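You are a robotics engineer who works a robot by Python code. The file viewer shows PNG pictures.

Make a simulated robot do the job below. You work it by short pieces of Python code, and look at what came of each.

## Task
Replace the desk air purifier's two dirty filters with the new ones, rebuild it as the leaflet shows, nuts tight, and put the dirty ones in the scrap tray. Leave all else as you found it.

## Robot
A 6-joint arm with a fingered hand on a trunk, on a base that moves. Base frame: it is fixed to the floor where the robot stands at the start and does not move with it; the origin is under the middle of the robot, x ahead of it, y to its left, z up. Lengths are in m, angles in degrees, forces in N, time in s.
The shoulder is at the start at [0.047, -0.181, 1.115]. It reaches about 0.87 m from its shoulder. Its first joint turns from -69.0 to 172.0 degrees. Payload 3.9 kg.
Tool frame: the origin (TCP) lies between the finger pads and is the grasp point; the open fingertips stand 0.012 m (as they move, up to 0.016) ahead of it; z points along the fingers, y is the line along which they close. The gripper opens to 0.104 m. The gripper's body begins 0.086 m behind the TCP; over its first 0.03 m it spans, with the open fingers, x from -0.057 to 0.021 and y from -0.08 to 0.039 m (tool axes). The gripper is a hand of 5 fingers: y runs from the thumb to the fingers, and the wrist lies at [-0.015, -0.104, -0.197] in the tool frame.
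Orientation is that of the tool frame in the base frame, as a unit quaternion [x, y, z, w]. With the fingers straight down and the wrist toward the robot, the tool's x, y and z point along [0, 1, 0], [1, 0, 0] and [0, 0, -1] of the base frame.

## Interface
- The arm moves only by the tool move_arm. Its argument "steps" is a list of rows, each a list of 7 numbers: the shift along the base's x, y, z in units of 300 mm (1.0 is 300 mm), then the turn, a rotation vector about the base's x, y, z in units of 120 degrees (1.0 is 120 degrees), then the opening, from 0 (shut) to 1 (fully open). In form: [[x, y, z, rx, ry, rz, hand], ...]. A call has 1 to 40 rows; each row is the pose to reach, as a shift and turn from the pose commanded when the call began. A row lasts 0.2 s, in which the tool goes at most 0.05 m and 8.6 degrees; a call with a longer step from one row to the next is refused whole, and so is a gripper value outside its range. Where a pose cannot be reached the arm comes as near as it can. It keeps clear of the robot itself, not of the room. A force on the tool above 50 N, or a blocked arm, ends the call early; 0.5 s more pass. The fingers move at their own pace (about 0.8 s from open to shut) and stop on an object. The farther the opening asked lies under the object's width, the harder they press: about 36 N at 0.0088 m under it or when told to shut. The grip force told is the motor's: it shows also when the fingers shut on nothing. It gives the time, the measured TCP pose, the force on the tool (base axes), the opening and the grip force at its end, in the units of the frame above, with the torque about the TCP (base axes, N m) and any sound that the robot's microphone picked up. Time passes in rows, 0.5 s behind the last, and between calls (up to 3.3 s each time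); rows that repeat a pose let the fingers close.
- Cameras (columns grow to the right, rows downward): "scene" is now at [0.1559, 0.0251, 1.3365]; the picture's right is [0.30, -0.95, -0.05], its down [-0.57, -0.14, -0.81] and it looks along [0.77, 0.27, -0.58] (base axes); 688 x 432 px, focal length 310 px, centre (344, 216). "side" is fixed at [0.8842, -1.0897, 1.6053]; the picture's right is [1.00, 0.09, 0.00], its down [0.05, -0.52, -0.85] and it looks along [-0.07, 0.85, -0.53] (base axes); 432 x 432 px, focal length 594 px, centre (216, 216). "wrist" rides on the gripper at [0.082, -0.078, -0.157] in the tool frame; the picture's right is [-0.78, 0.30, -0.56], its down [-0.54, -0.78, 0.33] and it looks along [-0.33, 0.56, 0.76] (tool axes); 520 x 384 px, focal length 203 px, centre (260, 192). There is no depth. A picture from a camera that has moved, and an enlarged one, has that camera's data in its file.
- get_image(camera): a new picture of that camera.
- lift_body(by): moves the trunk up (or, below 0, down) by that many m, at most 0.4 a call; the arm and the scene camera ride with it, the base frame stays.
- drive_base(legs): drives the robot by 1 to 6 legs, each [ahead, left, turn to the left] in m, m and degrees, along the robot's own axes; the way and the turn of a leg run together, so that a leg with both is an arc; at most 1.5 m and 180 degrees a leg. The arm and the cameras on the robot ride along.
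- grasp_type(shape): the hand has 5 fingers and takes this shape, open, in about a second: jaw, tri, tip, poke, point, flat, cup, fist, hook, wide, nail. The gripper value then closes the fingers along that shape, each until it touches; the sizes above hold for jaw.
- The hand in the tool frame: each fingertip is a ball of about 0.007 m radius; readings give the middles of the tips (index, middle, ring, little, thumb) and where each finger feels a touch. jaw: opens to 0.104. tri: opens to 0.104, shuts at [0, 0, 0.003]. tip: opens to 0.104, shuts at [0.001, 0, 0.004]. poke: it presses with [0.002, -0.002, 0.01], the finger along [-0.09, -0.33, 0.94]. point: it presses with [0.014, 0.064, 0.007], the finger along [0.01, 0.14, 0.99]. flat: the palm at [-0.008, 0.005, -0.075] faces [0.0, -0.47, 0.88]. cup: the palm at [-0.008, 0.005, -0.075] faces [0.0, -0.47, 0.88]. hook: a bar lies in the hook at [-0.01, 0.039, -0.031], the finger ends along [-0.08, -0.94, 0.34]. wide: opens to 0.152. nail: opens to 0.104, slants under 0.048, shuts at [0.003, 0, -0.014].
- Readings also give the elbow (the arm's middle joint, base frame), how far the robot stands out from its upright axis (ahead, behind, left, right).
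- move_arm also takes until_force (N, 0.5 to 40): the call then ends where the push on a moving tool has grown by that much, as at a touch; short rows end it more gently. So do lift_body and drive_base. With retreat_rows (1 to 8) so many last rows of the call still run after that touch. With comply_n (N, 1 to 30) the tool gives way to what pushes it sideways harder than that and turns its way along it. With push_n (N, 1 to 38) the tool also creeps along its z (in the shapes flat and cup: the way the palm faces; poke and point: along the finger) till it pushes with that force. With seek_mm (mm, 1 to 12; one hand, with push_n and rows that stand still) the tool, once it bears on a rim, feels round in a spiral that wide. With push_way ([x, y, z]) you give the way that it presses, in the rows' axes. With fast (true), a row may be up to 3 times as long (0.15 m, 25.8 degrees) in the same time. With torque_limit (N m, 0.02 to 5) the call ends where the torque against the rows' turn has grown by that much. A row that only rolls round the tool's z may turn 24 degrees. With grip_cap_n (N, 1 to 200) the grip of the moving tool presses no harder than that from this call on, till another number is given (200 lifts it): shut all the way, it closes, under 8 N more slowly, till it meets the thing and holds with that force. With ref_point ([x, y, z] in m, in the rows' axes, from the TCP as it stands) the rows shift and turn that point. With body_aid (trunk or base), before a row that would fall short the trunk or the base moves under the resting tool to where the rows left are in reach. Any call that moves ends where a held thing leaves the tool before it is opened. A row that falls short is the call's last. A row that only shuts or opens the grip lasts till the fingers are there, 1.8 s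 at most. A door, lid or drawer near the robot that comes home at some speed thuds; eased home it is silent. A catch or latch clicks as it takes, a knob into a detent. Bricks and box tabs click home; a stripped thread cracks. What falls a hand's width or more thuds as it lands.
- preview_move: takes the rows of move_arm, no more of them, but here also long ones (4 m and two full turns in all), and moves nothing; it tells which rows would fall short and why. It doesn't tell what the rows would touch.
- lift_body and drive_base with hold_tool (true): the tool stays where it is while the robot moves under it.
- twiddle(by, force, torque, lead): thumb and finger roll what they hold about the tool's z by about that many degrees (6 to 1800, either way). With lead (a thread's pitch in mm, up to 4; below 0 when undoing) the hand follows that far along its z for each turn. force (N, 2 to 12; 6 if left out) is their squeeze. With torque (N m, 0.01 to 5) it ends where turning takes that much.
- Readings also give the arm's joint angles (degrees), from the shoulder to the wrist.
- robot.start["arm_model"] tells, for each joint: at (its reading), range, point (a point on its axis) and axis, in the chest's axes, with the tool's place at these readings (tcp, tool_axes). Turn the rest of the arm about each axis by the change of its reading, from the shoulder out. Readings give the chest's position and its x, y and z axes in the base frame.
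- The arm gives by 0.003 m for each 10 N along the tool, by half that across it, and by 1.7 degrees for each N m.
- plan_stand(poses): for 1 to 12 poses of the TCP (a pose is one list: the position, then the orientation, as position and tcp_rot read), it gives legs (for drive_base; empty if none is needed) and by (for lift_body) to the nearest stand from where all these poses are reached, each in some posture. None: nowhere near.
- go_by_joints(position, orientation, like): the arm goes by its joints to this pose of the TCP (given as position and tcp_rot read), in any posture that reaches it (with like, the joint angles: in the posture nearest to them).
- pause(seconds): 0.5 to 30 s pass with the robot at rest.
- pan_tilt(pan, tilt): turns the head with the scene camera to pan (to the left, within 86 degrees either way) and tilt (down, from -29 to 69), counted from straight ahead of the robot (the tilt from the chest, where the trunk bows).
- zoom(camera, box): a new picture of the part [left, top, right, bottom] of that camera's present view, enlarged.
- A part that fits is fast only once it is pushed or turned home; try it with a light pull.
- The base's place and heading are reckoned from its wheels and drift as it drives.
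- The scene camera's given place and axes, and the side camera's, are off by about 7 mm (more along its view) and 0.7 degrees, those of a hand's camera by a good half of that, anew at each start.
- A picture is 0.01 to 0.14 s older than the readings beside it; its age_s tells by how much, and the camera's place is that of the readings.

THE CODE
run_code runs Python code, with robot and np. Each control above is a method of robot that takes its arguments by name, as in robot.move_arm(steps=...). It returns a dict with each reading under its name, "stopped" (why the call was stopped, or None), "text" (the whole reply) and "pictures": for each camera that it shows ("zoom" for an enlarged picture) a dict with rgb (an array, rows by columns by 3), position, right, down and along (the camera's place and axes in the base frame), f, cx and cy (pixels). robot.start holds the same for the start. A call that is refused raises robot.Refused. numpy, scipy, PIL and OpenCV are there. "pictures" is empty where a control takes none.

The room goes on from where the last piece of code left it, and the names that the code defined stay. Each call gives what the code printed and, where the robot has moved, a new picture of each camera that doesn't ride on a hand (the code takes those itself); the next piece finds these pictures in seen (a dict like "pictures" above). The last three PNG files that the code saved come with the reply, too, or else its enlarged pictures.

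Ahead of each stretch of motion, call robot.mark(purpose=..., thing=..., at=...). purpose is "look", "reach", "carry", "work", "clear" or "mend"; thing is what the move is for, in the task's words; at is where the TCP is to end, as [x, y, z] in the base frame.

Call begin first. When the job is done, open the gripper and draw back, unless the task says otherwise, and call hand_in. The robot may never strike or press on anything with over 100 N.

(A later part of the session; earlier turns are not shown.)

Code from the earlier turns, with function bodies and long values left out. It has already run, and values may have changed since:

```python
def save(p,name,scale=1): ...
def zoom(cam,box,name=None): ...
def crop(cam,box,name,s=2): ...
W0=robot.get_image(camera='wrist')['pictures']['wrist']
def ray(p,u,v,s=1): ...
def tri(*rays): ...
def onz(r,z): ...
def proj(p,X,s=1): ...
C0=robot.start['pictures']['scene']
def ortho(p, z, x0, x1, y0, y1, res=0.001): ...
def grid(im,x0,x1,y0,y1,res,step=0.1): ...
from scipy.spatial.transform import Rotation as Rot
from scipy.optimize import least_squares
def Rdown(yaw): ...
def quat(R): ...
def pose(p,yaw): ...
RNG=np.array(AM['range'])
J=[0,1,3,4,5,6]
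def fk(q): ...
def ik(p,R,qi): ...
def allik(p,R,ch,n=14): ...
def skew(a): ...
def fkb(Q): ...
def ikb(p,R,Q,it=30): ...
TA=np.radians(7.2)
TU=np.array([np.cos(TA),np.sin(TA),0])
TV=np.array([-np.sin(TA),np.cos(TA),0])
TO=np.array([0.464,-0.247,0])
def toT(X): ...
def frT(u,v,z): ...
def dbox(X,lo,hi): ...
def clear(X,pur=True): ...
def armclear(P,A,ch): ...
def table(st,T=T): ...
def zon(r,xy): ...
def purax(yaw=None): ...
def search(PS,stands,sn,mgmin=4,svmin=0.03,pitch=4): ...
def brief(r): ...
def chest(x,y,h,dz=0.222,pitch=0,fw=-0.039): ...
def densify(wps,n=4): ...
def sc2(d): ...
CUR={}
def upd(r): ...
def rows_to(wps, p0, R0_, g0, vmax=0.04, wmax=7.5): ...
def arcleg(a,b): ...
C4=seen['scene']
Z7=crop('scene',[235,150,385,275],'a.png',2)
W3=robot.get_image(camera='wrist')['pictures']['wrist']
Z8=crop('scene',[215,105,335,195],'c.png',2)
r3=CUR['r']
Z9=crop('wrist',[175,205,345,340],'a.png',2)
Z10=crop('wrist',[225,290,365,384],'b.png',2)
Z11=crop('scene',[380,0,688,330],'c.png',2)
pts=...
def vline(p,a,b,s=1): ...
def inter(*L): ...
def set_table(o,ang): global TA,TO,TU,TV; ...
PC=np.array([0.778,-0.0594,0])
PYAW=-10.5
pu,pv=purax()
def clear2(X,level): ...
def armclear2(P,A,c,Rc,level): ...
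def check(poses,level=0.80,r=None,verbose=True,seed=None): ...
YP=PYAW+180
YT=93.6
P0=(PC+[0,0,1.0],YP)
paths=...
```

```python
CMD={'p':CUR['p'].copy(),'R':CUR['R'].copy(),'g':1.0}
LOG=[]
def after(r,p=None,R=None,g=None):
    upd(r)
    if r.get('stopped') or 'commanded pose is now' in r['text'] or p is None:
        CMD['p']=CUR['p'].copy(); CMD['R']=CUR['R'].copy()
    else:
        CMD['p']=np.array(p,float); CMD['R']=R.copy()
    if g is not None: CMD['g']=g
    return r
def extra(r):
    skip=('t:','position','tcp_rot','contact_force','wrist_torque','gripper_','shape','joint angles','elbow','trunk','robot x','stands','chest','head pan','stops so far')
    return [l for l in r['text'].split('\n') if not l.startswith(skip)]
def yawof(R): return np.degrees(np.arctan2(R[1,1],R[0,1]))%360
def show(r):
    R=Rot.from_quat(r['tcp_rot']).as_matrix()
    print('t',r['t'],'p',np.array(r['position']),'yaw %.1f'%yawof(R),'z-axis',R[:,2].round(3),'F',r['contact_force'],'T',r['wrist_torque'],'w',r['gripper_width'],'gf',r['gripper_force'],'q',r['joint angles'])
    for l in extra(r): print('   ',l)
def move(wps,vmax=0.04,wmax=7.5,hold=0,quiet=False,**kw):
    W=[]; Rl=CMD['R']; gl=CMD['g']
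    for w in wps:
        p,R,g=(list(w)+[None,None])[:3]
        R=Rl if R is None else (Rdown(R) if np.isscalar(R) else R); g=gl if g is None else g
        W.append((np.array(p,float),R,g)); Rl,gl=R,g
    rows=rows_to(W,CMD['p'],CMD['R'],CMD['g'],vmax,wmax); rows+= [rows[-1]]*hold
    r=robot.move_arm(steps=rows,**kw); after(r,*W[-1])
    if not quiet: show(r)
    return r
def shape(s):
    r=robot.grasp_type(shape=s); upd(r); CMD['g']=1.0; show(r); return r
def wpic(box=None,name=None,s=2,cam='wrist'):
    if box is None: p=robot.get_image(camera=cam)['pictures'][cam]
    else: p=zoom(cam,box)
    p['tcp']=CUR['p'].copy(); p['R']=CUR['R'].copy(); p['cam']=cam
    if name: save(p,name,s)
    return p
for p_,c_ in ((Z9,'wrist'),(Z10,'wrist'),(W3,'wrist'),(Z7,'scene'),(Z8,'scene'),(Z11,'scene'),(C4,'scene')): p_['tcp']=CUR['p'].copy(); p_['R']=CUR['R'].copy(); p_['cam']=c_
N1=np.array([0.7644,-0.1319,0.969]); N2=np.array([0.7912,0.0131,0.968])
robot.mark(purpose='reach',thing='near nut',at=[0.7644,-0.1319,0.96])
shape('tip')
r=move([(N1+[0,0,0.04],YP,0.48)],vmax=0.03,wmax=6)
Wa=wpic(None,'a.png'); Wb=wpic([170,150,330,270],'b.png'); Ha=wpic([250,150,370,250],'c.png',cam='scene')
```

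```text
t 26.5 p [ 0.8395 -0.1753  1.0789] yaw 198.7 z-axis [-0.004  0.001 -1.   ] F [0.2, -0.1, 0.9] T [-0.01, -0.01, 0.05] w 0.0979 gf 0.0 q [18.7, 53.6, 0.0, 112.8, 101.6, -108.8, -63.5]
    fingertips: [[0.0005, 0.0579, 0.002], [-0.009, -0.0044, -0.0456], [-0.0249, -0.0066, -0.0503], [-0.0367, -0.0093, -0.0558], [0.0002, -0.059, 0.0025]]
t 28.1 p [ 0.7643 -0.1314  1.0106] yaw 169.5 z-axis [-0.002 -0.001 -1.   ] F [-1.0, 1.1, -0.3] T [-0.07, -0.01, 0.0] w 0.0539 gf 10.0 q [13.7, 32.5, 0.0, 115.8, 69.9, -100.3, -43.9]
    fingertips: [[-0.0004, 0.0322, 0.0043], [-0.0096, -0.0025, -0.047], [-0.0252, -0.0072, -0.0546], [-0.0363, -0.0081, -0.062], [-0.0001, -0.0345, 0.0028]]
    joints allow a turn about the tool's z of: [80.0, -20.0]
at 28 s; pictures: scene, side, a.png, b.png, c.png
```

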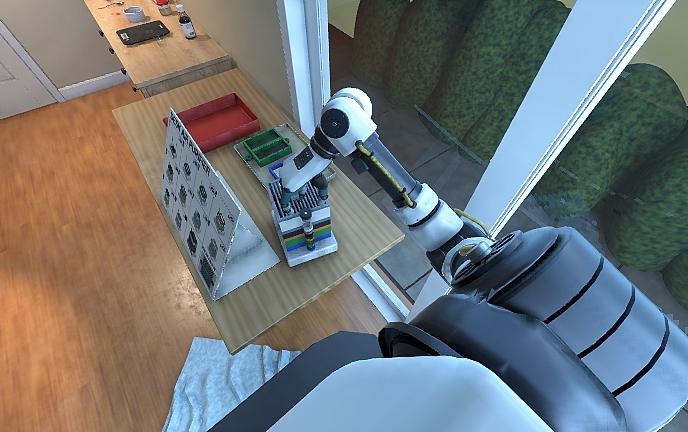

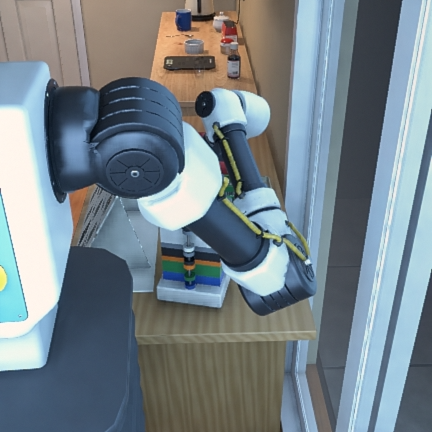

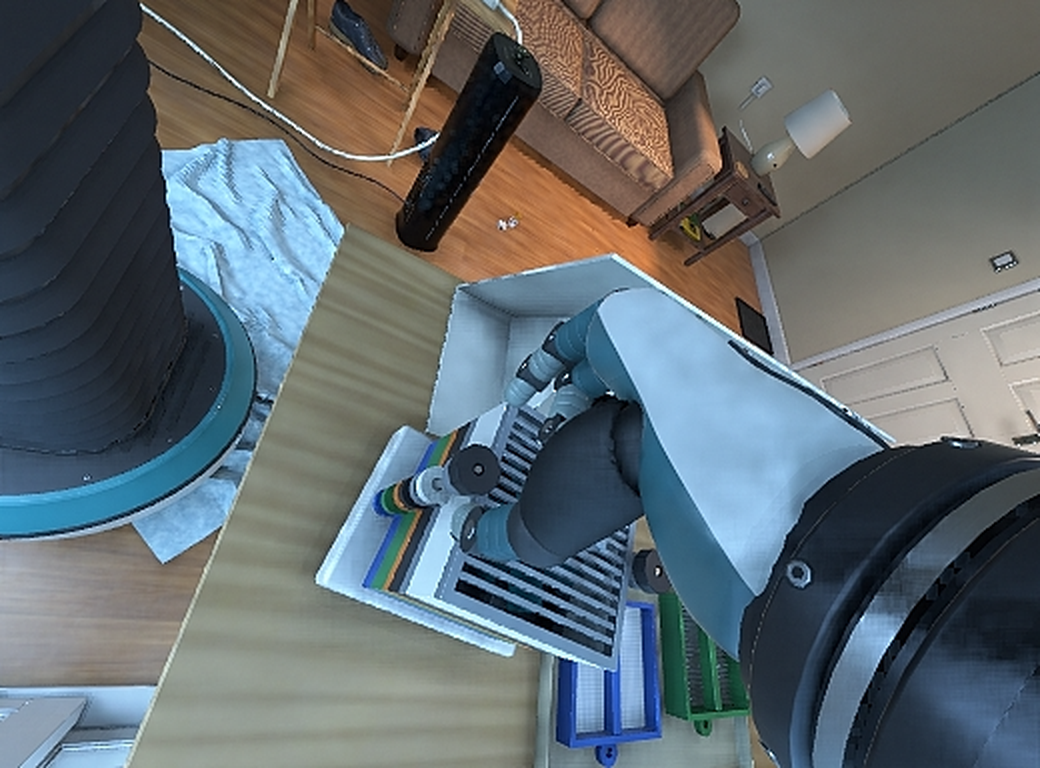

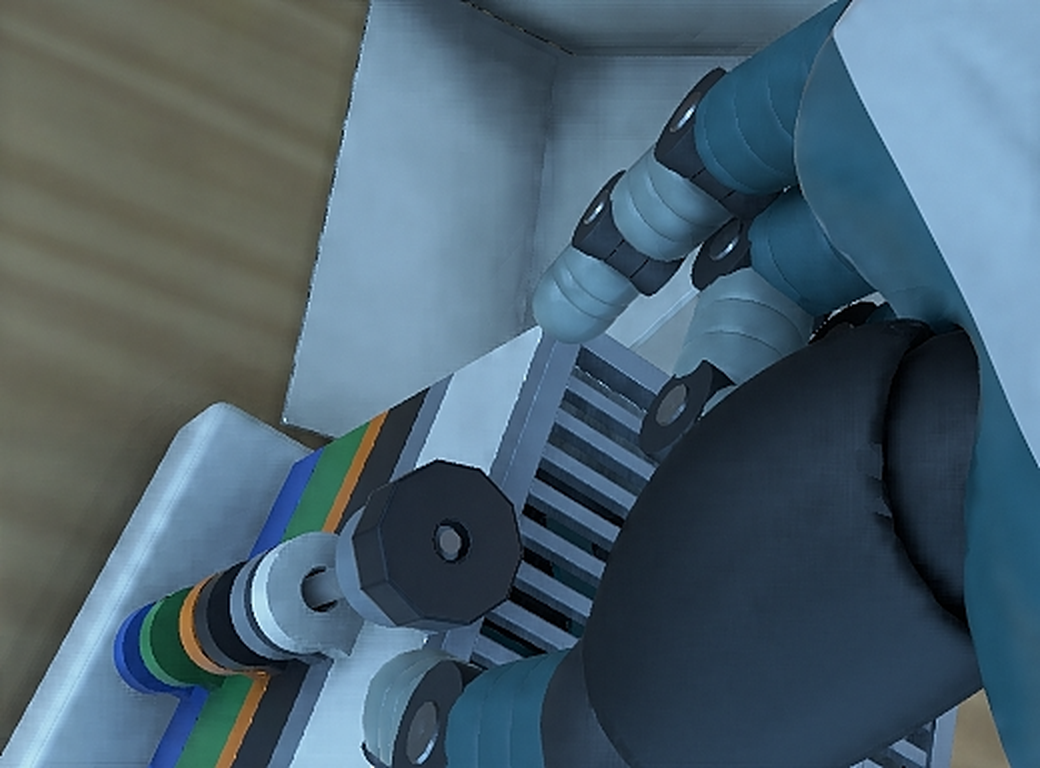

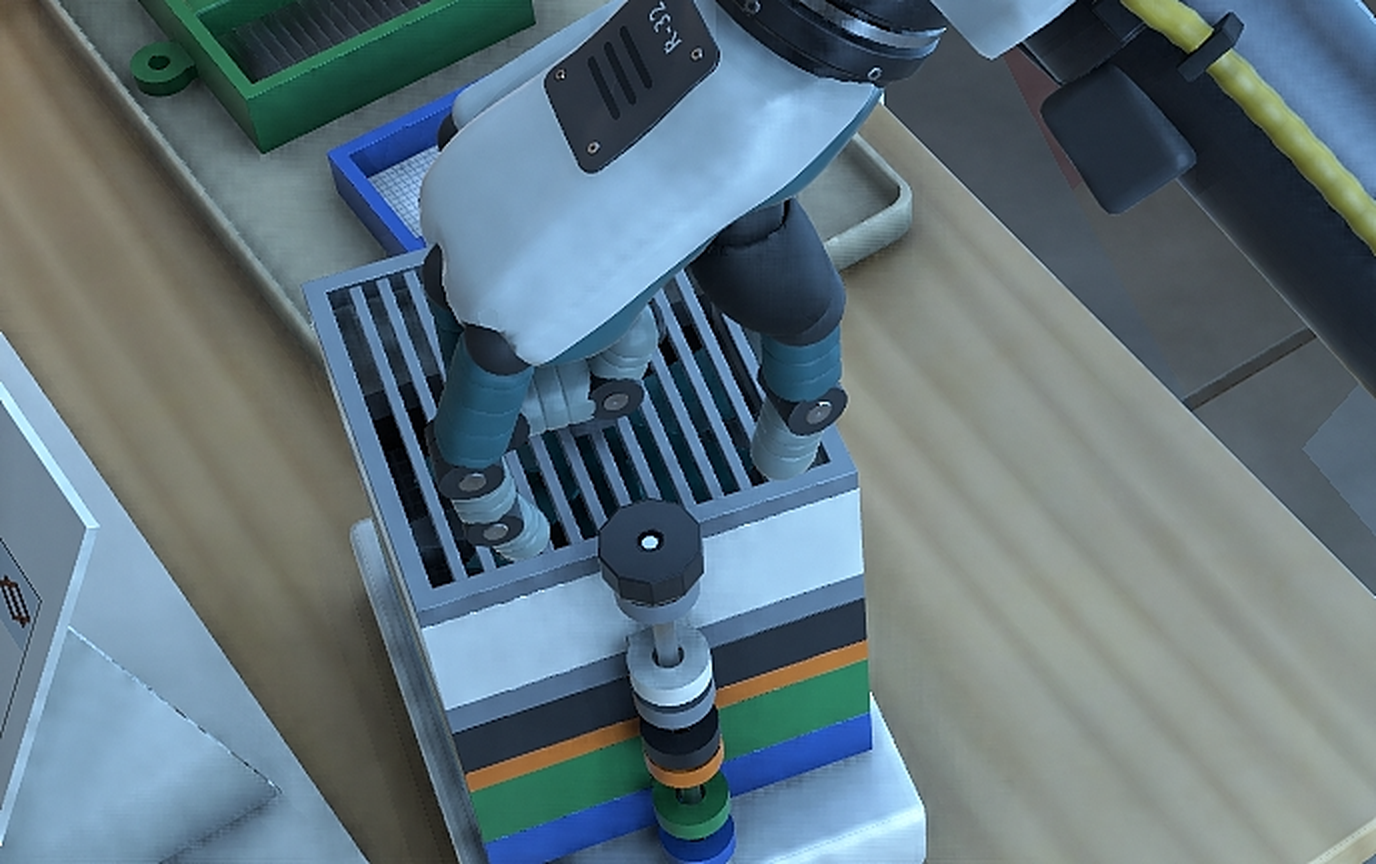

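```python
rA=CUR['r']
Wc=wpic([255,265,385,384],'a.png'); Wd=wpic([150,200,290,310],'b.png'); Hb=wpic([215,105,335,195],'c.png',cam='scene')
ft=np.array(rA['fingertips'])@CUR['R'].T+CUR['p']
print(proj(Wb,ft,2),proj(Wd,ft,2),proj(Ha,ft,2))
print(proj(Wb,N1,2),proj(Ha,N1,2))
print(Wb['f'],Ha['f'],Ha['position'],Z7['position'],Ha['along'],Z7['along'])
```

```text
[[ 632.5037  328.3824]
 [ 862.5957  473.5801]
 [ 995.4431  558.2419]
 [1109.6904  598.8789]
 [ 500.1804  726.5313]] [[ 852.1138    9.1998]
 [1103.1264  167.5993]
 [1248.0527  259.9589]
 [1372.6878  304.2907]
 [ 707.7593  443.5496]] [[513.9525 499.6699]
 [612.8283 295.2406]
 [607.4697 221.8938]
 [592.8351 167.2137]
 [768.7099 414.4163]]
[448.1422 543.9471] [655.4411 548.2867]
650.0 1338.9 [ 0.6166 -0.5153  1.5378] [ 0.6176 -0.5154  1.5377] [ 0.3106  0.4782 -0.8215] [ 0.3101  0.4783 -0.8217]
at 28 s; pictures: a.png, b.png, c.png
```

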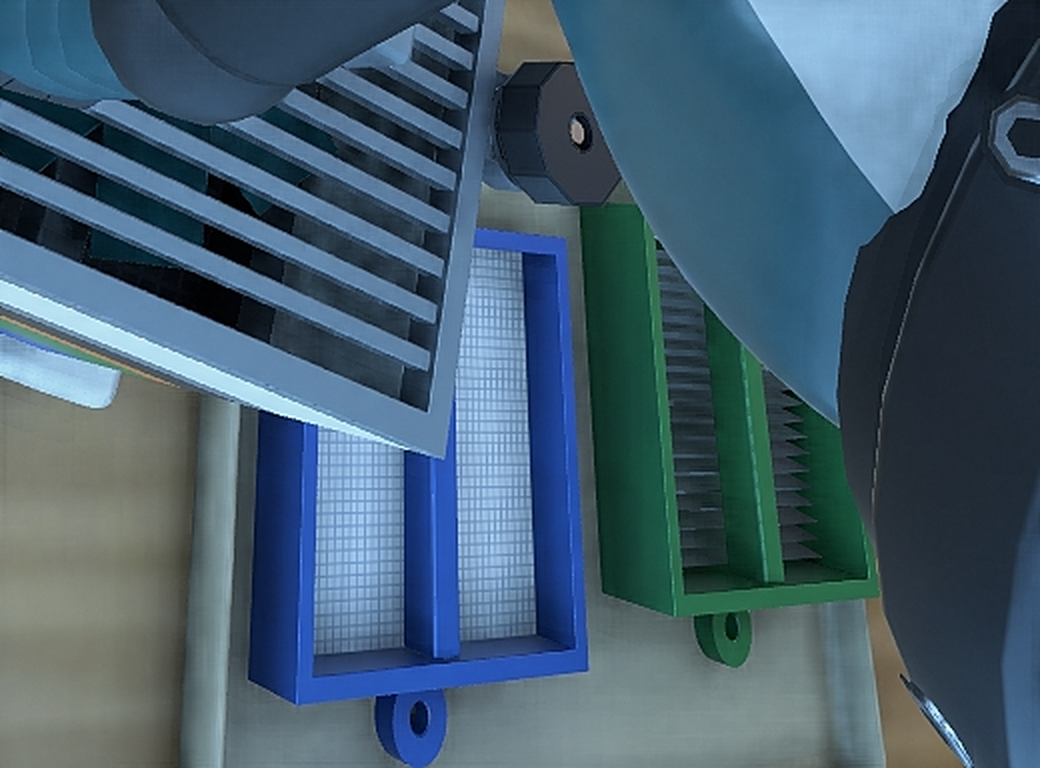

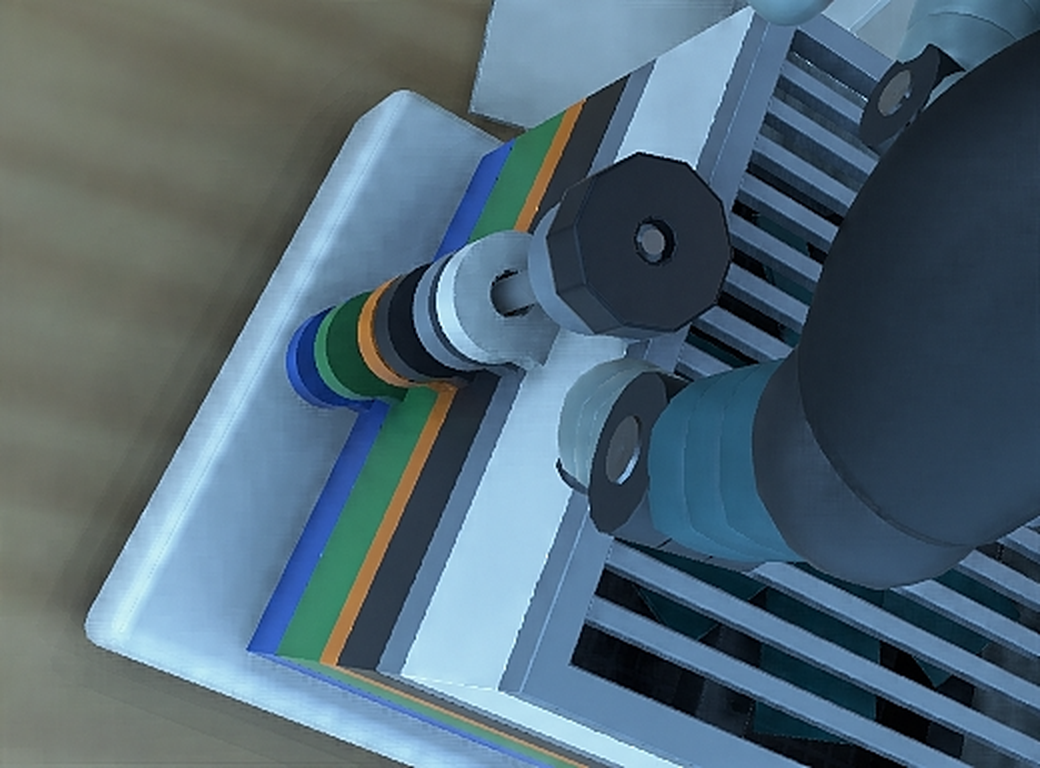

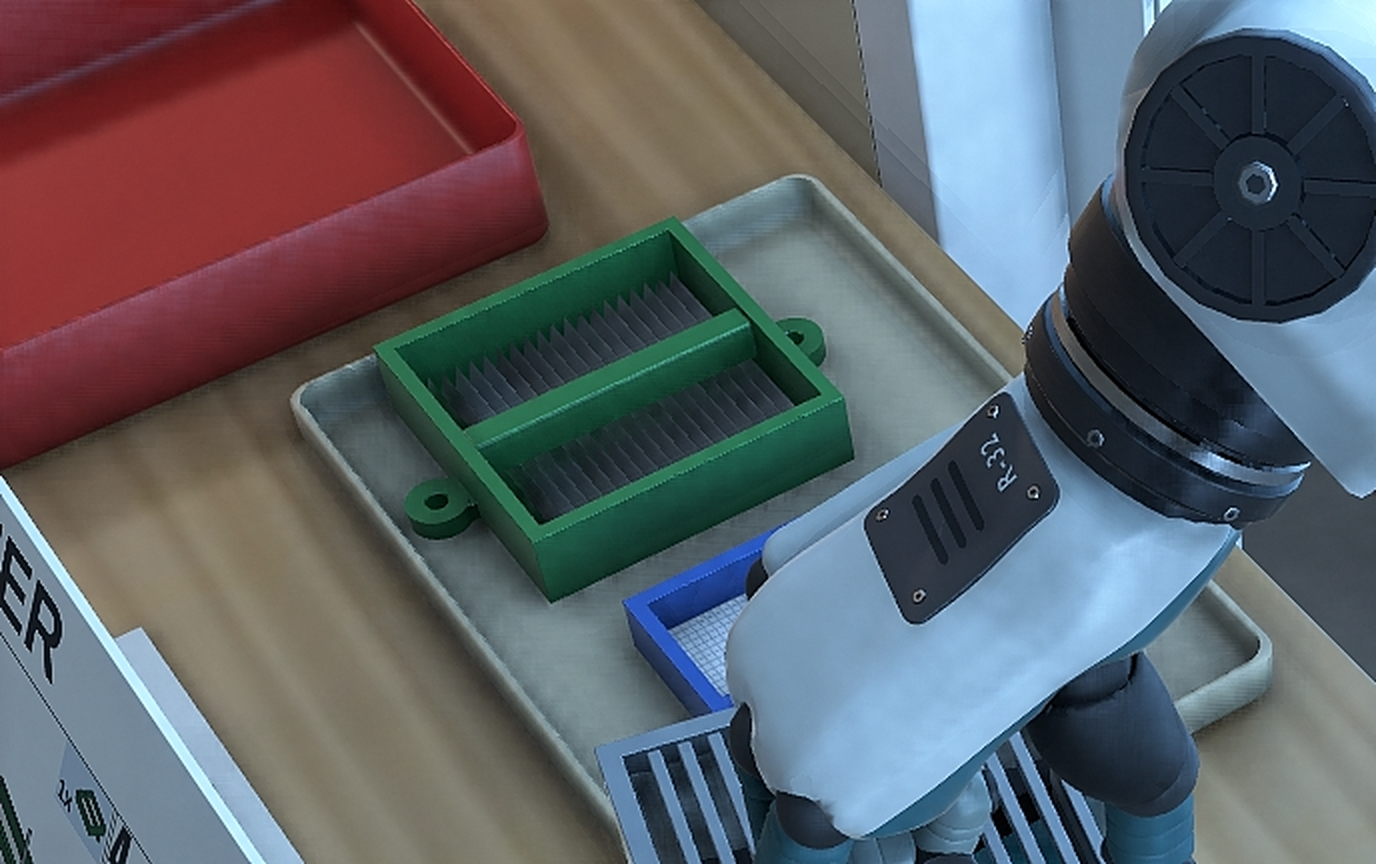

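```python
CAL={'wrist':np.zeros(6),'scene':np.zeros(6)}
def corr(p,e=None):
    e=CAL[p['cam']] if e is None else e
    B=np.stack([p['right'],p['down'],p['along']],1); U,_,Vt=np.linalg.svd(B); B=U@Vt
    B2=B@Rot.from_rotvec(e[3:]).as_matrix()
    q=dict(p); q['position']=p['position']+B@e[:3]; q['right'],q['down'],q['along']=B2.T
    return q
def fpt(cx,cy,yaw,a,b,z):
    t=np.radians(yaw); return np.array([cx+a*np.cos(t)-b*np.sin(t),cy+a*np.sin(t)+b*np.cos(t),z])
par0=dict(px=0.778,py=-0.059,pyaw=-10.5,h=0.062,d=0.074,zg=0.954,zn=0.968,zb=0.806,
          bx=0.86,by=0.155,byaw=3.6,gx=0.84,gy=0.31,gyaw=3.6,zt=0.773,hb=0.022,hg=0.030,he=0.008)
SG={'NL':(-1,-1),'NR':(1,-1),'FL':(-1,1),'FR':(1,1)}
def model(n,P):
    if n=='nearnut': return fpt(P['px'],P['py'],P['pyaw'],0,-P['d'],P['zn'])
    if n=='farnut': return fpt(P['px'],P['py'],P['pyaw'],0,P['d'],P['zn'])
    k,c=n.split('.')
    if k in('g','base'): return fpt(P['px'],P['py'],P['pyaw'],SG[c][0]*P['h'],SG[c][1]*P['h'],P['zg'] if k=='g' else P['zb'])
    o=k[0] if k.startswith('bl') else 'g'; x,y,yw=P[o+'x'],P[o+'y'],P[o+'yaw']
    if c in 'LR': return fpt(x,y,yw,P['d']*(1 if c=='R' else -1),0,P['zt']+P['he'])
    return fpt(x,y,yw,SG[c][0]*P['h'],SG[c][1]*P['h'],P['zt']+(0 if k.endswith('0') else P['h'+o]))
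OBS=[]
def add(p,**kw):
    for n,uv in kw.items(): OBS.append((p,n.replace('_','.'),np.array(uv,float),1.5))
add(Z7,nearnut=(655,434),farnut=(529,133),g_FL=(377,229),g_NL=(469,487),base_NL=(531,703),base_NR=(834,599))
add(Ha,nearnut=(651,541),g_FL=(303,285),g_NL=(418,610),g_NR=(858,474),base_NR=(872,748))
add(Z9,nearnut=(533,143),farnut=(809,577),g_FL=(846,397),g_FR=(627,724),g_NR=(362,325),base_NR=(180,355))
add(Z10,farnut=(637,191),g_FR=(406,386),blue_FL=(609,579),green_NL=(708,599),green0_NL=(641,574),green_L=(779,641),blue_L=(469,419))
add(Wb,nearnut=(452,541),base_NL=(294,462))
add(Wd,nearnut=(655,241),base_NR=(247,650),g_NR=(521,695),base_NL=(482,157))
add(Wc,farnut=(580,131),g_FR=(444,459),blue_FL=(567,238),blue_FR=(588,670),blue_NR=(297,704),blue0_NR=(249,679),green_NR=(674,616),green_FR=(878,597),green0_NR=(603,592),green_R=(732,629),blue_R=(421,718))
add(Z8,green_NL=(534,543),green0_NL=(550,603),green_NR=(842,394),green0_NR=(851,459),green_FR=(675,216),green_FL=(372,348),green_L=(435,501),blue_FL=(621,604),blue_FR=(931,454),farnut=(802,616),g_FL=(592,749))
FOBS=[(Wb,ft[0],(574,303),6),(Ha,ft[0],(524,534),5),(Ha,ft[4],(783,448),5),(Z7,np.array(r3['fingertips'][4])@Z7['R'].T+Z7['tcp'],(1056,115),5)]
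def bundle(useF=True,verbose=True):
    ks=list(par0)
    def f(x):
        P=dict(zip(ks,x[12:])); E={'wrist':x[:6],'scene':x[6:12]}; res=[]; cache={}
        def cp(p):
            if id(p) not in cache: cache[id(p)]=corr(p,E[p['cam']])
            return cache[id(p)]
        for p,n,uv,s in OBS: res+=list((proj(cp(p),model(n,P),2)-uv)/s)
        if useF:
            for p,X,uv,s in FOBS: res+=list((proj(cp(p),X,2)-uv)/s)
        res+=list(x[:3]/0.005)+list(x[3:6]/np.radians(0.5))+list(x[6:9]/0.008)+list(x[9:12]/np.radians(0.8))
        return np.array(res)
    s=least_squares(f,np.r_[np.zeros(12),list(par0.values())],loss='soft_l1',f_scale=2,x_scale='jac')
    cov=np.linalg.inv(s.jac.T@s.jac); sd=np.sqrt(np.diag(cov)); P=dict(zip(ks,s.x[12:]))
    if verbose:
        print('wrist',s.x[:3],np.degrees(s.x[3:6]),'scene',s.x[6:9],np.degrees(s.x[9:12]))
        print({k:(round(float(v),4),round(float(e),4)) for (k,v),e in zip(P.items(),sd[12:])})
        rr=s.fun[:2*len(OBS)].reshape(-1,2)*1.5; print('rms',np.sqrt((rr**2).mean()),[(OBS[i][1],rr[i].round(1)) for i in range(len(OBS)) if np.abs(rr[i]).max()>4])
        print('F',s.fun[2*len(OBS):-12])
    return s.x,P
x,P_=bundle(False); x,P_=bundle(True)
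```

```text
wrist [ 0.0057  0.0077 -0.0005] [-0.1154  0.2672  0.112 ] scene [ 0.0009 -0.0019  0.0048] [ 0.7704  0.2725 -0.554 ]
{'px': (0.7853, 0.0006), 'py': (-0.0555, 0.0008), 'pyaw': (-10.3354, 0.3815), 'h': (0.0608, 0.0004), 'd': (0.0721, 0.0005), 'zg': (0.9634, 0.0052), 'zn': (0.9774, 0.0052), 'zb': (0.8222, 0.0058), 'bx': (0.8674, 0.0014), 'by': (0.155, 0.0014), 'byaw': (3.6413, 0.3976), 'gx': (0.8439, 0.0023), 'gy': (0.3095, 0.0024), 'gyaw': (3.8677, 0.4018), 'zt': (0.7899, 0.0058), 'hb': (0.0206, 0.0005), 'hg': (0.0286, 0.0005), 'he': (0.0072, 0.0004)}
rms 1.4757140596954883 [('g.NR', array([ 9.1, -1.4]))]
F []
wrist [0.0066 0.0025 0.0029] [-0.94    0.8437  1.138 ] scene [-0.0139  0.0019  0.0032] [0.8944 1.0941 0.6057]
{'px': (0.7831, 0.0005), 'py': (-0.0532, 0.0007), 'pyaw': (-11.7672, 0.3123), 'h': (0.061, 0.0003), 'd': (0.0723, 0.0004), 'zg': (0.9627, 0.0012), 'zn': (0.9767, 0.0012), 'zb': (0.8216, 0.0017), 'bx': (0.8706, 0.0014), 'by': (0.1556, 0.0011), 'byaw': (2.2267, 0.3335), 'gx': (0.8509, 0.0021), 'gy': (0.3111, 0.0019), 'gyaw': (2.5087, 0.3392), 'zt': (0.7896, 0.0019), 'hb': (0.0206, 0.0005), 'hg': (0.0287, 0.0004), 'he': (0.0072, 0.0004)}
rms 1.5880558420093458 [('g.FR', array([4.5, 0.8])), ('g.NR', array([10.5, -1. ]))]
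F [-0.0435 -1.7804 -1.7099  0.7894 -2.4883  0.3682 -1.0098  0.2165]
at 28 s; pictures: none, as the robot has not moved
```

```python
N1=np.array([0.770,-0.1255,0.977])
r=move([(N1+[0,0,0.018],YP,0.42),(N1+[0,0,0.002],YP,0.42)],vmax=0.01,until_force=4)
rB=r
We=wpic([195,170,305,260],'a.png'); Hc=wpic([270,180,345,235],'b.png',cam='scene'); Wf=wpic([230,240,400,384],'c.png')
```

```text
t 29.9 p [ 0.7711 -0.1259  0.9797] yaw 169.6 z-axis [-0.001  0.004 -1.   ] F [-0.4, -0.5, 0.5] T [-0.04, 0.0, 0.02] w 0.0443 gf 0.0 q [12.8, 30.4, 0.0, 111.2, 66.9, -98.6, -49.2]
    fingertips: [[-0.0003, 0.0287, 0.004], [-0.0092, -0.0042, -0.0473], [-0.0252, -0.0072, -0.0546], [-0.0366, -0.0075, -0.0613], [-0.0001, -0.0303, 0.0034]]
    joints allow a turn about the tool's z of: [90.0, -20.0]
at 30 s; pictures: scene, side, a.png, b.png, c.png
```

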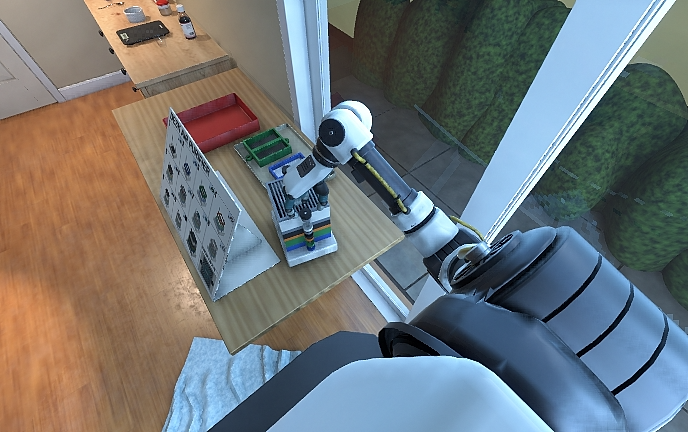

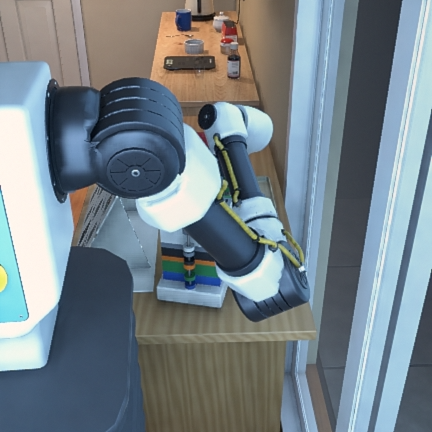

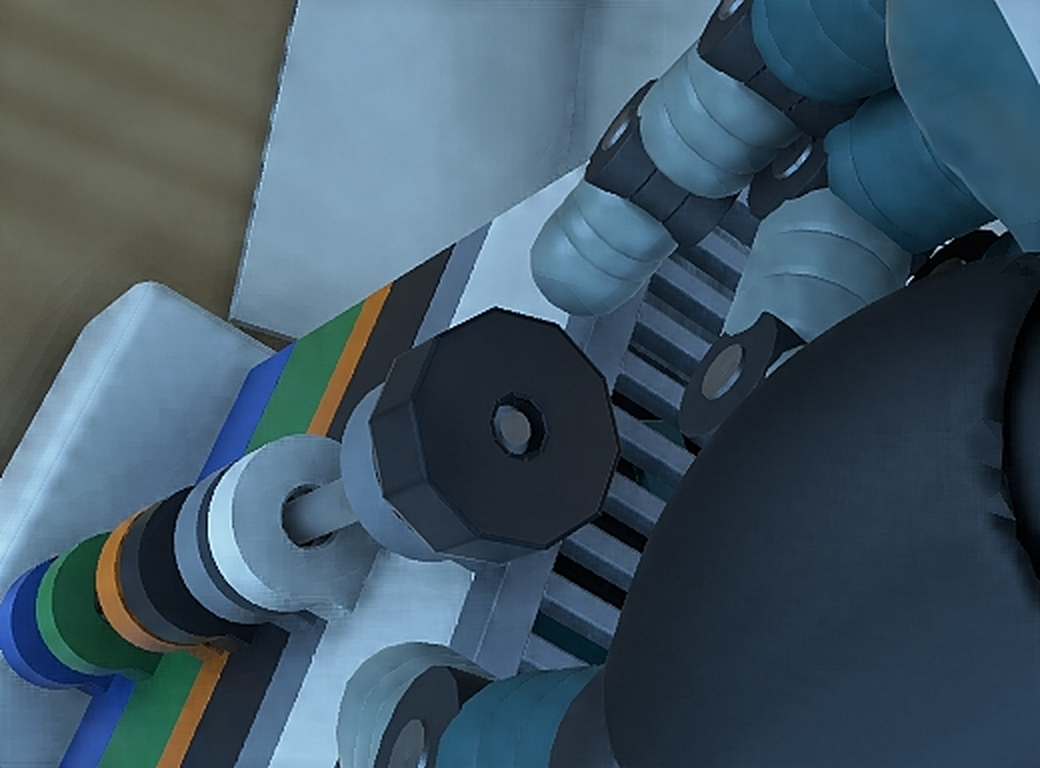

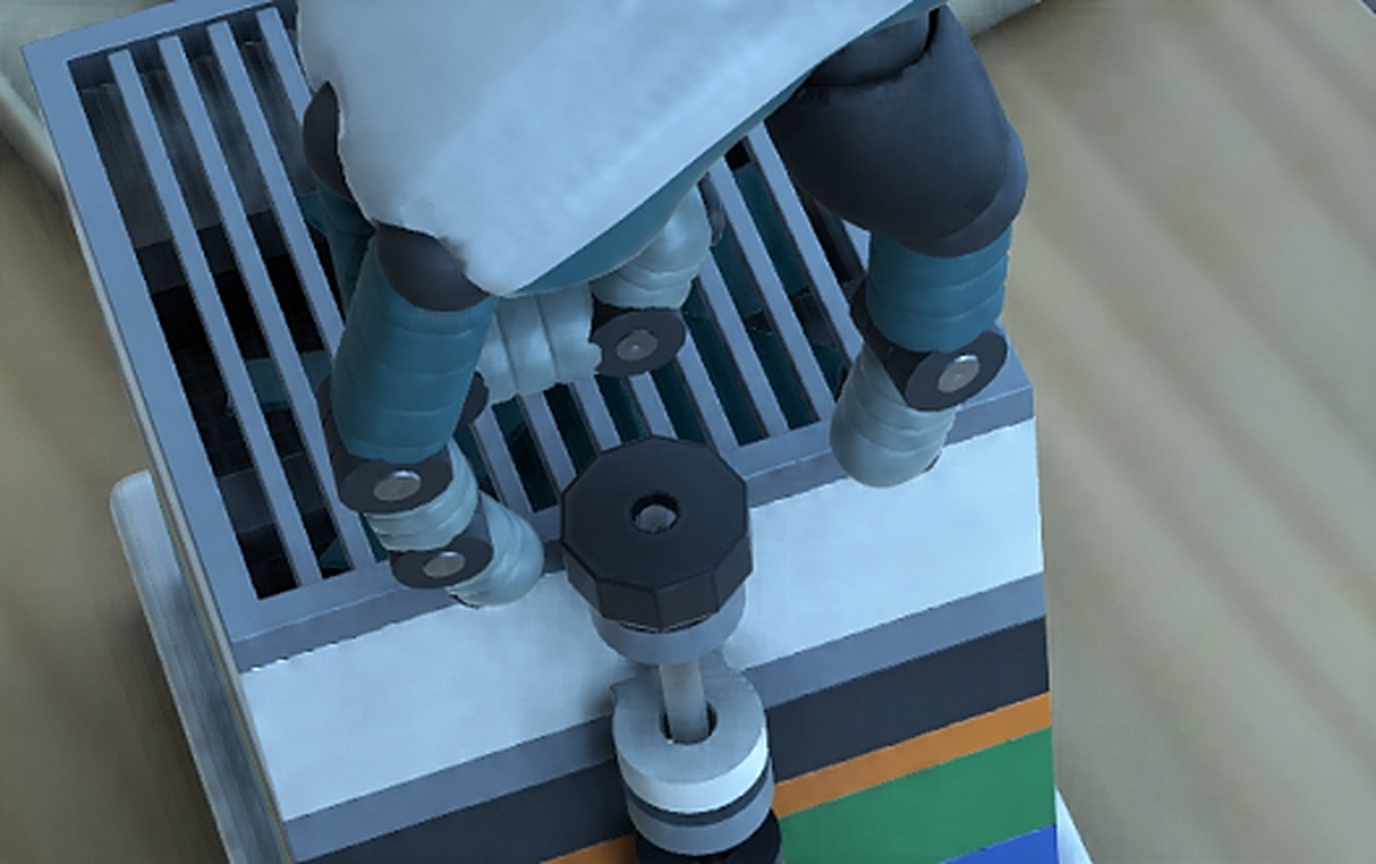

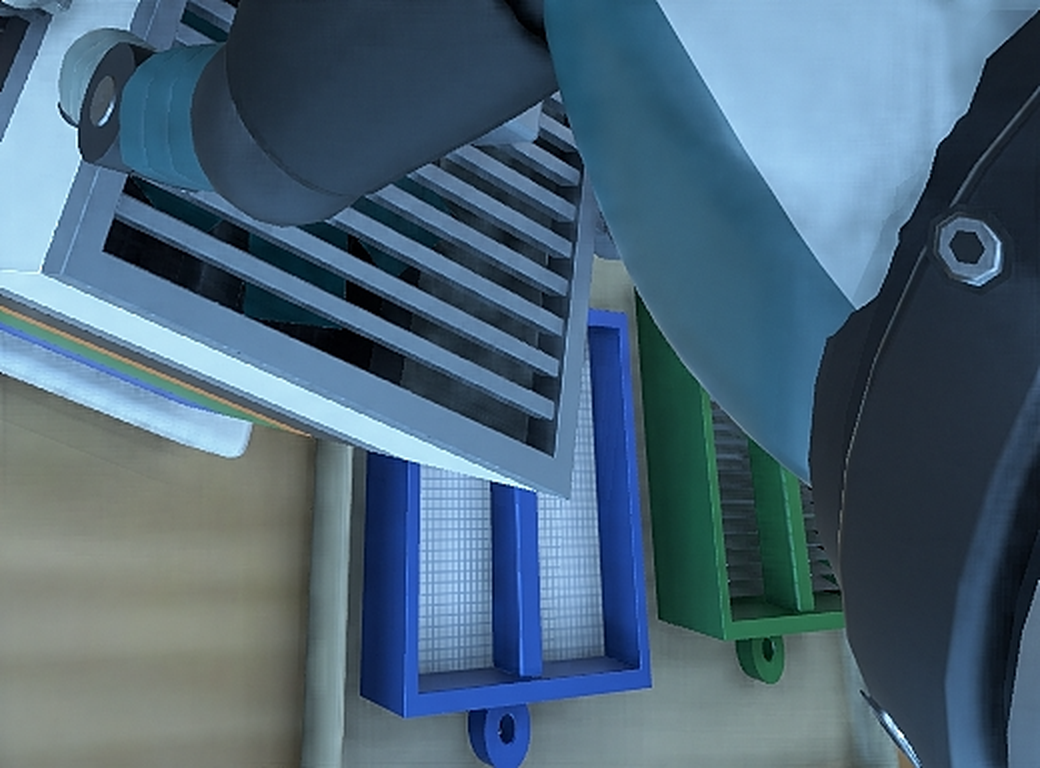

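```python
OBS=[o for o in OBS if not (o[0] is Wd and o[1]=='g.NR')]
add(We,nearnut=(521,426),base_NL=(250,369))
add(Hc,nearnut=(656,511),g_FL=(22,46),g_NL=(233,643),g_NR=(1033,388))
add(Wf,g_FR=(570,499),g_NR=(62,277),blue_FL=(626,313),blue_FR=(651,687),blue_NR=(406,717),blue0_NR=(360,695),green_NR=(725,640),green0_NR=(660,620),blue_R=(506,728),green_R=(769,656))
ftB=np.array(rB['fingertips'])@CUR['R'].T+CUR['p']
FOBS+=[(We,ftB[0],(586,260),8),(Hc,ftB[0],(492,553),8),(Hc,ftB[4],(887,432),8)]
for uf in (False,True):
    x,P_=bundle(uf); CAL['wrist']=x[:6]; CAL['scene']=x[6:12]
    ti=tri(ray(corr(We),586,260,2),ray(corr(Hc),492,553,2)); tt=tri(ray(corr(We),400,705,2),ray(corr(Hc),887,432,2))
    n=model('nearnut',P_)
    print('index seen - read (tool)',(ti[0]-ftB[0])@CUR['R'],ti[1],'thumb',(tt[0]-ftB[4])@CUR['R'],tt[1])
    print('nut',n,'in tool',(n-CUR['p'])@CUR['R'],'rel. to seen tips',(n-(ti[0]+tt[0])/2)@CUR['R'])
```

```text
wrist [ 0.0015  0.0111 -0.0029] [ 0.5402  0.0781 -0.2114] scene [ 0.0095  0.     -0.0039] [ 0.5617 -0.1611 -1.0819]
{'px': (0.7849, 0.0007), 'py': (-0.0563, 0.0009), 'pyaw': (-9.7785, 0.414), 'h': (0.0621, 0.0004), 'd': (0.0734, 0.0005), 'zg': (0.9566, 0.005), 'zn': (0.9713, 0.0049), 'zb': (0.8126, 0.0054), 'bx': (0.8654, 0.0015), 'by': (0.1588, 0.0014), 'byaw': (4.3258, 0.4448), 'gx': (0.8397, 0.0024), 'gy': (0.3159, 0.0023), 'gyaw': (4.4625, 0.4404), 'zt': (0.7787, 0.0054), 'hb': (0.0208, 0.0006), 'hg': (0.0295, 0.0005), 'he': (0.0071, 0.0005)}
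rms 3.8613302023623484 [('g.NR', array([ 7.5, -3. ])), ('nearnut', array([ 0. , -4.8])), ('nearnut', array([ 0.2, -5.1])), ('g.FR', array([-2.1, -7. ])), ('blue.FL', array([-5.5, -4. ])), ('blue.FR', array([-2.8, -4.8])), ('blue.NR', array([-4.4, -4.4])), ('green0.NR', array([-4.1, -2.3])), ('green.R', array([-3.9, -4.7])), ('blue.R', array([-3.8, -4.2])), ('nearnut', array([-0.1, 15.1])), ('base.NL', array([ 4.7, 15.8])), ('g.FR', array([1.9, 8.5])), ('g.NR', array([-0.4,  6.4])), ('blue.FL', array([2.7, 6.4])), ('blue.FR', array([5.1, 8.7])), ('blue.NR', array([ 0.9, 10.2])), ('blue0.NR', array([ 4.1, 10.6])), ('green.NR', array([ 4.1, 10.4])), ('green0.NR', array([3.3, 9.1])), ('blue.R', array([ 6. , 10.8])), ('green.R', array([4.5, 3.2]))]
F []
index seen - read (tool) [ 0.0037 -0.0064  0.0018] [0.0006, 0.0006] thumb [ 0.007  -0.0062 -0.0021] [0.0008, 0.0008]
nut [ 0.7725 -0.1286  0.9713] in tool [ 0.0024 -0.0018  0.0084] rel. to seen tips [-0.0027  0.0053  0.0049]
wrist [ 0.0059  0.004  -0.0006] [-0.4136  0.7938  1.0455] scene [-0.0096  0.0007 -0.0045] [0.6767 0.8182 0.3295]
{'px': (0.782, 0.0004), 'py': (-0.0532, 0.0006), 'pyaw': (-11.5202, 0.253), 'h': (0.0618, 0.0003), 'd': (0.0731, 0.0004), 'zg': (0.961, 0.001), 'zn': (0.9756, 0.001), 'zb': (0.8182, 0.0015), 'bx': (0.8685, 0.0013), 'by': (0.1581, 0.0011), 'byaw': (2.6472, 0.3087), 'gx': (0.8476, 0.0018), 'gy': (0.3152, 0.0018), 'gyaw': (2.7908, 0.3015), 'zt': (0.785, 0.0016), 'hb': (0.0208, 0.0006), 'hg': (0.0294, 0.0005), 'he': (0.0071, 0.0005)}
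rms 4.007511195142257 [('g.FR', array([4.6, 1.1])), ('g.NR', array([ 9.8, -2.1])), ('nearnut', array([ 0.1, -6. ])), ('nearnut', array([ 0.3, -6.3])), ('farnut', array([-1.4, -4.1])), ('g.FR', array([-3.3, -8.4])), ('blue.FL', array([-6.3, -4.5])), ('blue.FR', array([-3.4, -5. ])), ('blue.NR', array([-4.5, -3.8])), ('green.FR', array([-2. , -4.4])), ('green0.NR', array([-4.8, -2.3])), ('green.R', array([-4.8, -4.8])), ('blue.R', array([-4.3, -3.7])), ('nearnut', array([-0.1, 14.1])), ('base.NL', array([ 4.1, 14.7])), ('g.FR', array([1.1, 8.2])), ('g.NR', array([-0.3,  6. ])), ('blue.FL', array([2.2, 6.3])), ('blue.FR', array([4.9, 9.2])), ('blue.NR', array([ 1.1, 11.5])), ('blue0.NR', array([ 4. , 11.8])), ('green.NR', array([ 4.2, 10.9])), ('green0.NR', array([3. , 9.7])), ('blue.R', array([ 5.9, 11.9])), ('green.R', array([4.1, 3.6]))]
F [ 0.7483 -1.4797 -1.5437 -0.5104 -2.8166 -0.5178 -1.8455  0.3525 -0.482
  0.0591 -0.1435  1.881  -0.9859  0.5568]
index seen - read (tool) [-0.     -0.0008 -0.0024] [0.0006, 0.0006] thumb [ 0.005  -0.0003 -0.0061] [0.0008, 0.0008]
nut [ 0.7674 -0.1248  0.9756] in tool [-0.0004  0.0038  0.0041] rel. to seen tips [-0.0027  0.0052  0.0046]
at 30 s; pictures: none, as the robot has not moved
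```

```python
def pid(p): return (p['cam'],)+tuple(np.round(p['tcp'],4))
NUIS={}
def corr(p,e=None,n=None):
    e=CAL[p['cam']] if e is None else e
    n=NUIS.get(pid(p),np.zeros(6)) if n is None else n
    B=np.stack([p['right'],p['down'],p['along']],1); U,_,Vt=np.linalg.svd(B); B=U@Vt
    B2=B@Rot.from_rotvec(e[3:]).as_matrix(); pos=p['position']+B@e[:3]
    Rn=Rot.from_rotvec(n[3:]).as_matrix(); piv=p['tcp'] if p['cam']=='wrist' else pos
    q=dict(p); q['position']=piv+Rn@(pos-piv)+n[:3]; q['right'],q['down'],q['along']=(Rn@B2).T
    return q
def toolpt(p,Xt,n=None):
    k=('wrist',)+pid(p)[1:]
    n=NUIS.get(k,np.zeros(6)) if n is None else n
    return p['tcp']+n[:3]+Rot.from_rotvec(n[3:]).as_matrix()@p['R']@np.asarray(Xt)
FOBS=[(p,(X-p['tcp'])@p['R'],uv,s) for p,X,uv,s in FOBS]
def bundle(useF=True,verbose=True,fs=1.0):
    ks=list(par0); ids=sorted({pid(o[0]) for o in OBS}); npar=len(ks)
    sig=np.concatenate([[0.0006]*3+[np.radians(0.2 if i[0]=='wrist' else 0.05)]*3 for i in ids])
    def f(x):
        P=dict(zip(ks,x[12:12+npar])); E={'wrist':x[:6],'scene':x[6:12]}; res=[]; cache={}
        Nn=dict(zip(ids,x[12+npar:].reshape(-1,6)))
        def cp(p):
            if id(p) not in cache: cache[id(p)]=corr(p,E[p['cam']],Nn[pid(p)])
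            return cache[id(p)]
        for p,n,uv,s in OBS: res+=list((proj(cp(p),model(n,P),2)-uv)/s)
        if useF:
            for p,X,uv,s in FOBS: res+=list((proj(cp(p),toolpt(p,X,Nn.get(('wrist',)+pid(p)[1:],np.zeros(6))),2)-uv)/s/fs)
        res+=list(x[:3]/0.005)+list(x[3:6]/np.radians(0.5))+list(x[6:9]/0.008)+list(x[9:12]/np.radians(0.8))+list(x[12+npar:]/sig)
        return np.array(res)
    s=least_squares(f,np.r_[np.zeros(12),list(par0.values()),np.zeros(len(sig))],loss='soft_l1',f_scale=2,x_scale='jac')
    cov=np.linalg.inv(s.jac.T@s.jac); sd=np.sqrt(np.diag(cov)); P=dict(zip(ks,s.x[12:12+npar]))
    CAL['wrist']=s.x[:6]; CAL['scene']=s.x[6:12]; NUIS.update(dict(zip(ids,s.x[12+npar:].reshape(-1,6))))
    if verbose:
        print('wrist',s.x[:3],np.degrees(s.x[3:6]),'scene',s.x[6:9],np.degrees(s.x[9:12]))
        print({k:(round(float(v),4),round(float(e),4)) for (k,v),e in zip(P.items(),sd[12:])})
        rr=s.fun[:2*len(OBS)].reshape(-1,2)*1.5; print('rms',np.sqrt((rr**2).mean()),[(OBS[i][1],rr[i].round(1)) for i in range(len(OBS)) if np.abs(rr[i]).max()>4])
        if useF: print('F',s.fun[2*len(OBS):2*len(OBS)+2*len(FOBS)].round(1))
    return s.x,P
for uf in (False,True):
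    x,P_=bundle(uf)
    ti=tri(ray(corr(We),586,260,2),ray(corr(Hc),492,553,2))
    n=model('nearnut',P_); t0=toolpt(We,[0,0,0])
    print('index seen (tool)',(ti[0]-t0)@CUR['R'],ti[1],'nut',n,'in tool',(n-t0)@CUR['R'])
print({k:(v[:3].round(4),np.degrees(v[3:]).round(2)) for k,v in NUIS.items()})
```

```text
wrist [0.0057 0.0067 0.0012] [-0.1285  0.3521  0.0306] scene [0.0005 0.0006 0.0004] [ 0.7789  0.113  -0.6545]
{'px': (0.782, 0.0018), 'py': (-0.0539, 0.0019), 'pyaw': (-10.261, 0.3884), 'h': (0.0615, 0.0005), 'd': (0.0727, 0.0006), 'zg': (0.9605, 0.0054), 'zn': (0.9749, 0.0053), 'zb': (0.8183, 0.0061), 'bx': (0.8644, 0.0023), 'by': (0.1603, 0.0029), 'byaw': (3.6213, 0.402), 'gx': (0.8405, 0.003), 'gy': (0.3174, 0.0041), 'gyaw': (3.8872, 0.4096), 'zt': (0.7835, 0.0064), 'hb': (0.0213, 0.0005), 'hg': (0.0289, 0.0005), 'he': (0.0075, 0.0004)}
rms 1.3691339073480415 [('g.NR', array([ 9.1, -0.6])), ('green.R', array([-0.3, -5.9]))]
index seen (tool) [-0.0004  0.0269  0.0043] [0.0006, 0.0006] nut [ 0.769  -0.1254  0.9749] in tool [0.0005 0.0033 0.0046]
wrist [0.007  0.0043 0.0025] [-0.2348  0.4605  0.1881] scene [-0.0038  0.0015 -0.0006] [ 0.8002  0.238  -0.4659]
{'px': (0.7795, 0.0009), 'py': (-0.0532, 0.0011), 'pyaw': (-10.4954, 0.3341), 'h': (0.0615, 0.0004), 'd': (0.0727, 0.0005), 'zg': (0.9611, 0.0013), 'zn': (0.9755, 0.0012), 'zb': (0.8191, 0.002), 'bx': (0.8627, 0.0019), 'by': (0.1606, 0.0025), 'byaw': (3.3767, 0.3507), 'gx': (0.8395, 0.0027), 'gy': (0.3179, 0.0036), 'gyaw': (3.6501, 0.3577), 'zt': (0.7843, 0.0025), 'hb': (0.0213, 0.0005), 'hg': (0.0289, 0.0004), 'he': (0.0075, 0.0004)}
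rms 1.3981692236392014 [('g.FR', array([4.2, 1.3])), ('g.NR', array([ 9.7, -0.4])), ('green.R', array([-0.3, -5.9]))]
F [ 0.9 -0.9 -1.1 -0.7 -1.8 -0.  -0.5  0.3 -0.5  0.6  1.3  0.8  0.9  0.1]
index seen (tool) [-0.001   0.0297  0.0036] [0.0005, 0.0005] nut [ 0.7663 -0.1247  0.9755] in tool [0.     0.006  0.0039]
{('scene', np.float64(0.7643), np.float64(-0.1314), np.float64(1.0106)): (array([-0.0002,  0.    ,  0.0001]), array([ 0.  , -0.  ,  0.02])), ('scene', np.float64(0.7711), np.float64(-0.1259), np.float64(0.9797)): (array([ 0.    ,  0.    , -0.0001]), array([-0.01, -0.01, -0.01])), ('scene', np.float64(0.8394), np.float64(-0.1753), np.float64(1.0789)): (array([ 0.0001, -0.0001,  0.    ]), array([ 0.01,  0.  , -0.01])), ('wrist', np.float64(0.7643), np.float64(-0.1314), np.float64(1.0106)): (array([-0.0008, -0.0008,  0.0002]), array([-0.16,  0.15,  0.07])), ('wrist', np.float64(0.7711), np.float64(-0.1259), np.float64(0.9797)): (array([ 0.0011,  0.0001, -0.0004]), array([ 0.18, -0.05, -0.07])), ('wrist', np.float64(0.8394), np.float64(-0.1753), np.float64(1.0789)): (array([-0.0001,  0.0006,  0.0002]), array([ 0.04, -0.09, -0.06]))}
at 30 s; pictures: none, as the robot has not moved
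```

```python
tgt=CMD['p']+CMD['R']@np.array([0.0002,0.005,0.004])
print(tgt)
r=move([(tgt,None,0.34),(tgt,None,0.0)],hold=1,grip_cap_n=6)
Wg=wpic([195,170,305,260],'a.png'); Hd=wpic([270,180,345,235],'b.png',cam='scene')
```

```text
[ 0.765  -0.1248  0.975 ]
t 31.9 p [ 0.7666 -0.1247  0.9759] yaw 169.5 z-axis [-0.001  0.002 -1.   ] F [1.1, -0.4, 0.7] T [-0.05, 0.03, -0.01] w 0.0263 gf 5.8 q [13.0, 28.8, 0.0, 110.8, 65.4, -99.2, -49.6]
    mean force: [0.37, -0.12, 0.13]
    fingertips: [[0.0004, 0.0191, 0.0036], [-0.0092, -0.0044, -0.0533], [-0.0249, -0.0068, -0.0608], [-0.036, -0.0063, -0.0664], [0.0002, -0.0191, 0.0035]]
    touch: [[-0.0001, 0.0136, 0.0038], -, -, -, [-0.0007, -0.0137, 0.0031]]
    joints allow a turn about the tool's z of: [80.0, -20.0]
at 32 s; pictures: scene, side, a.png, b.png
```

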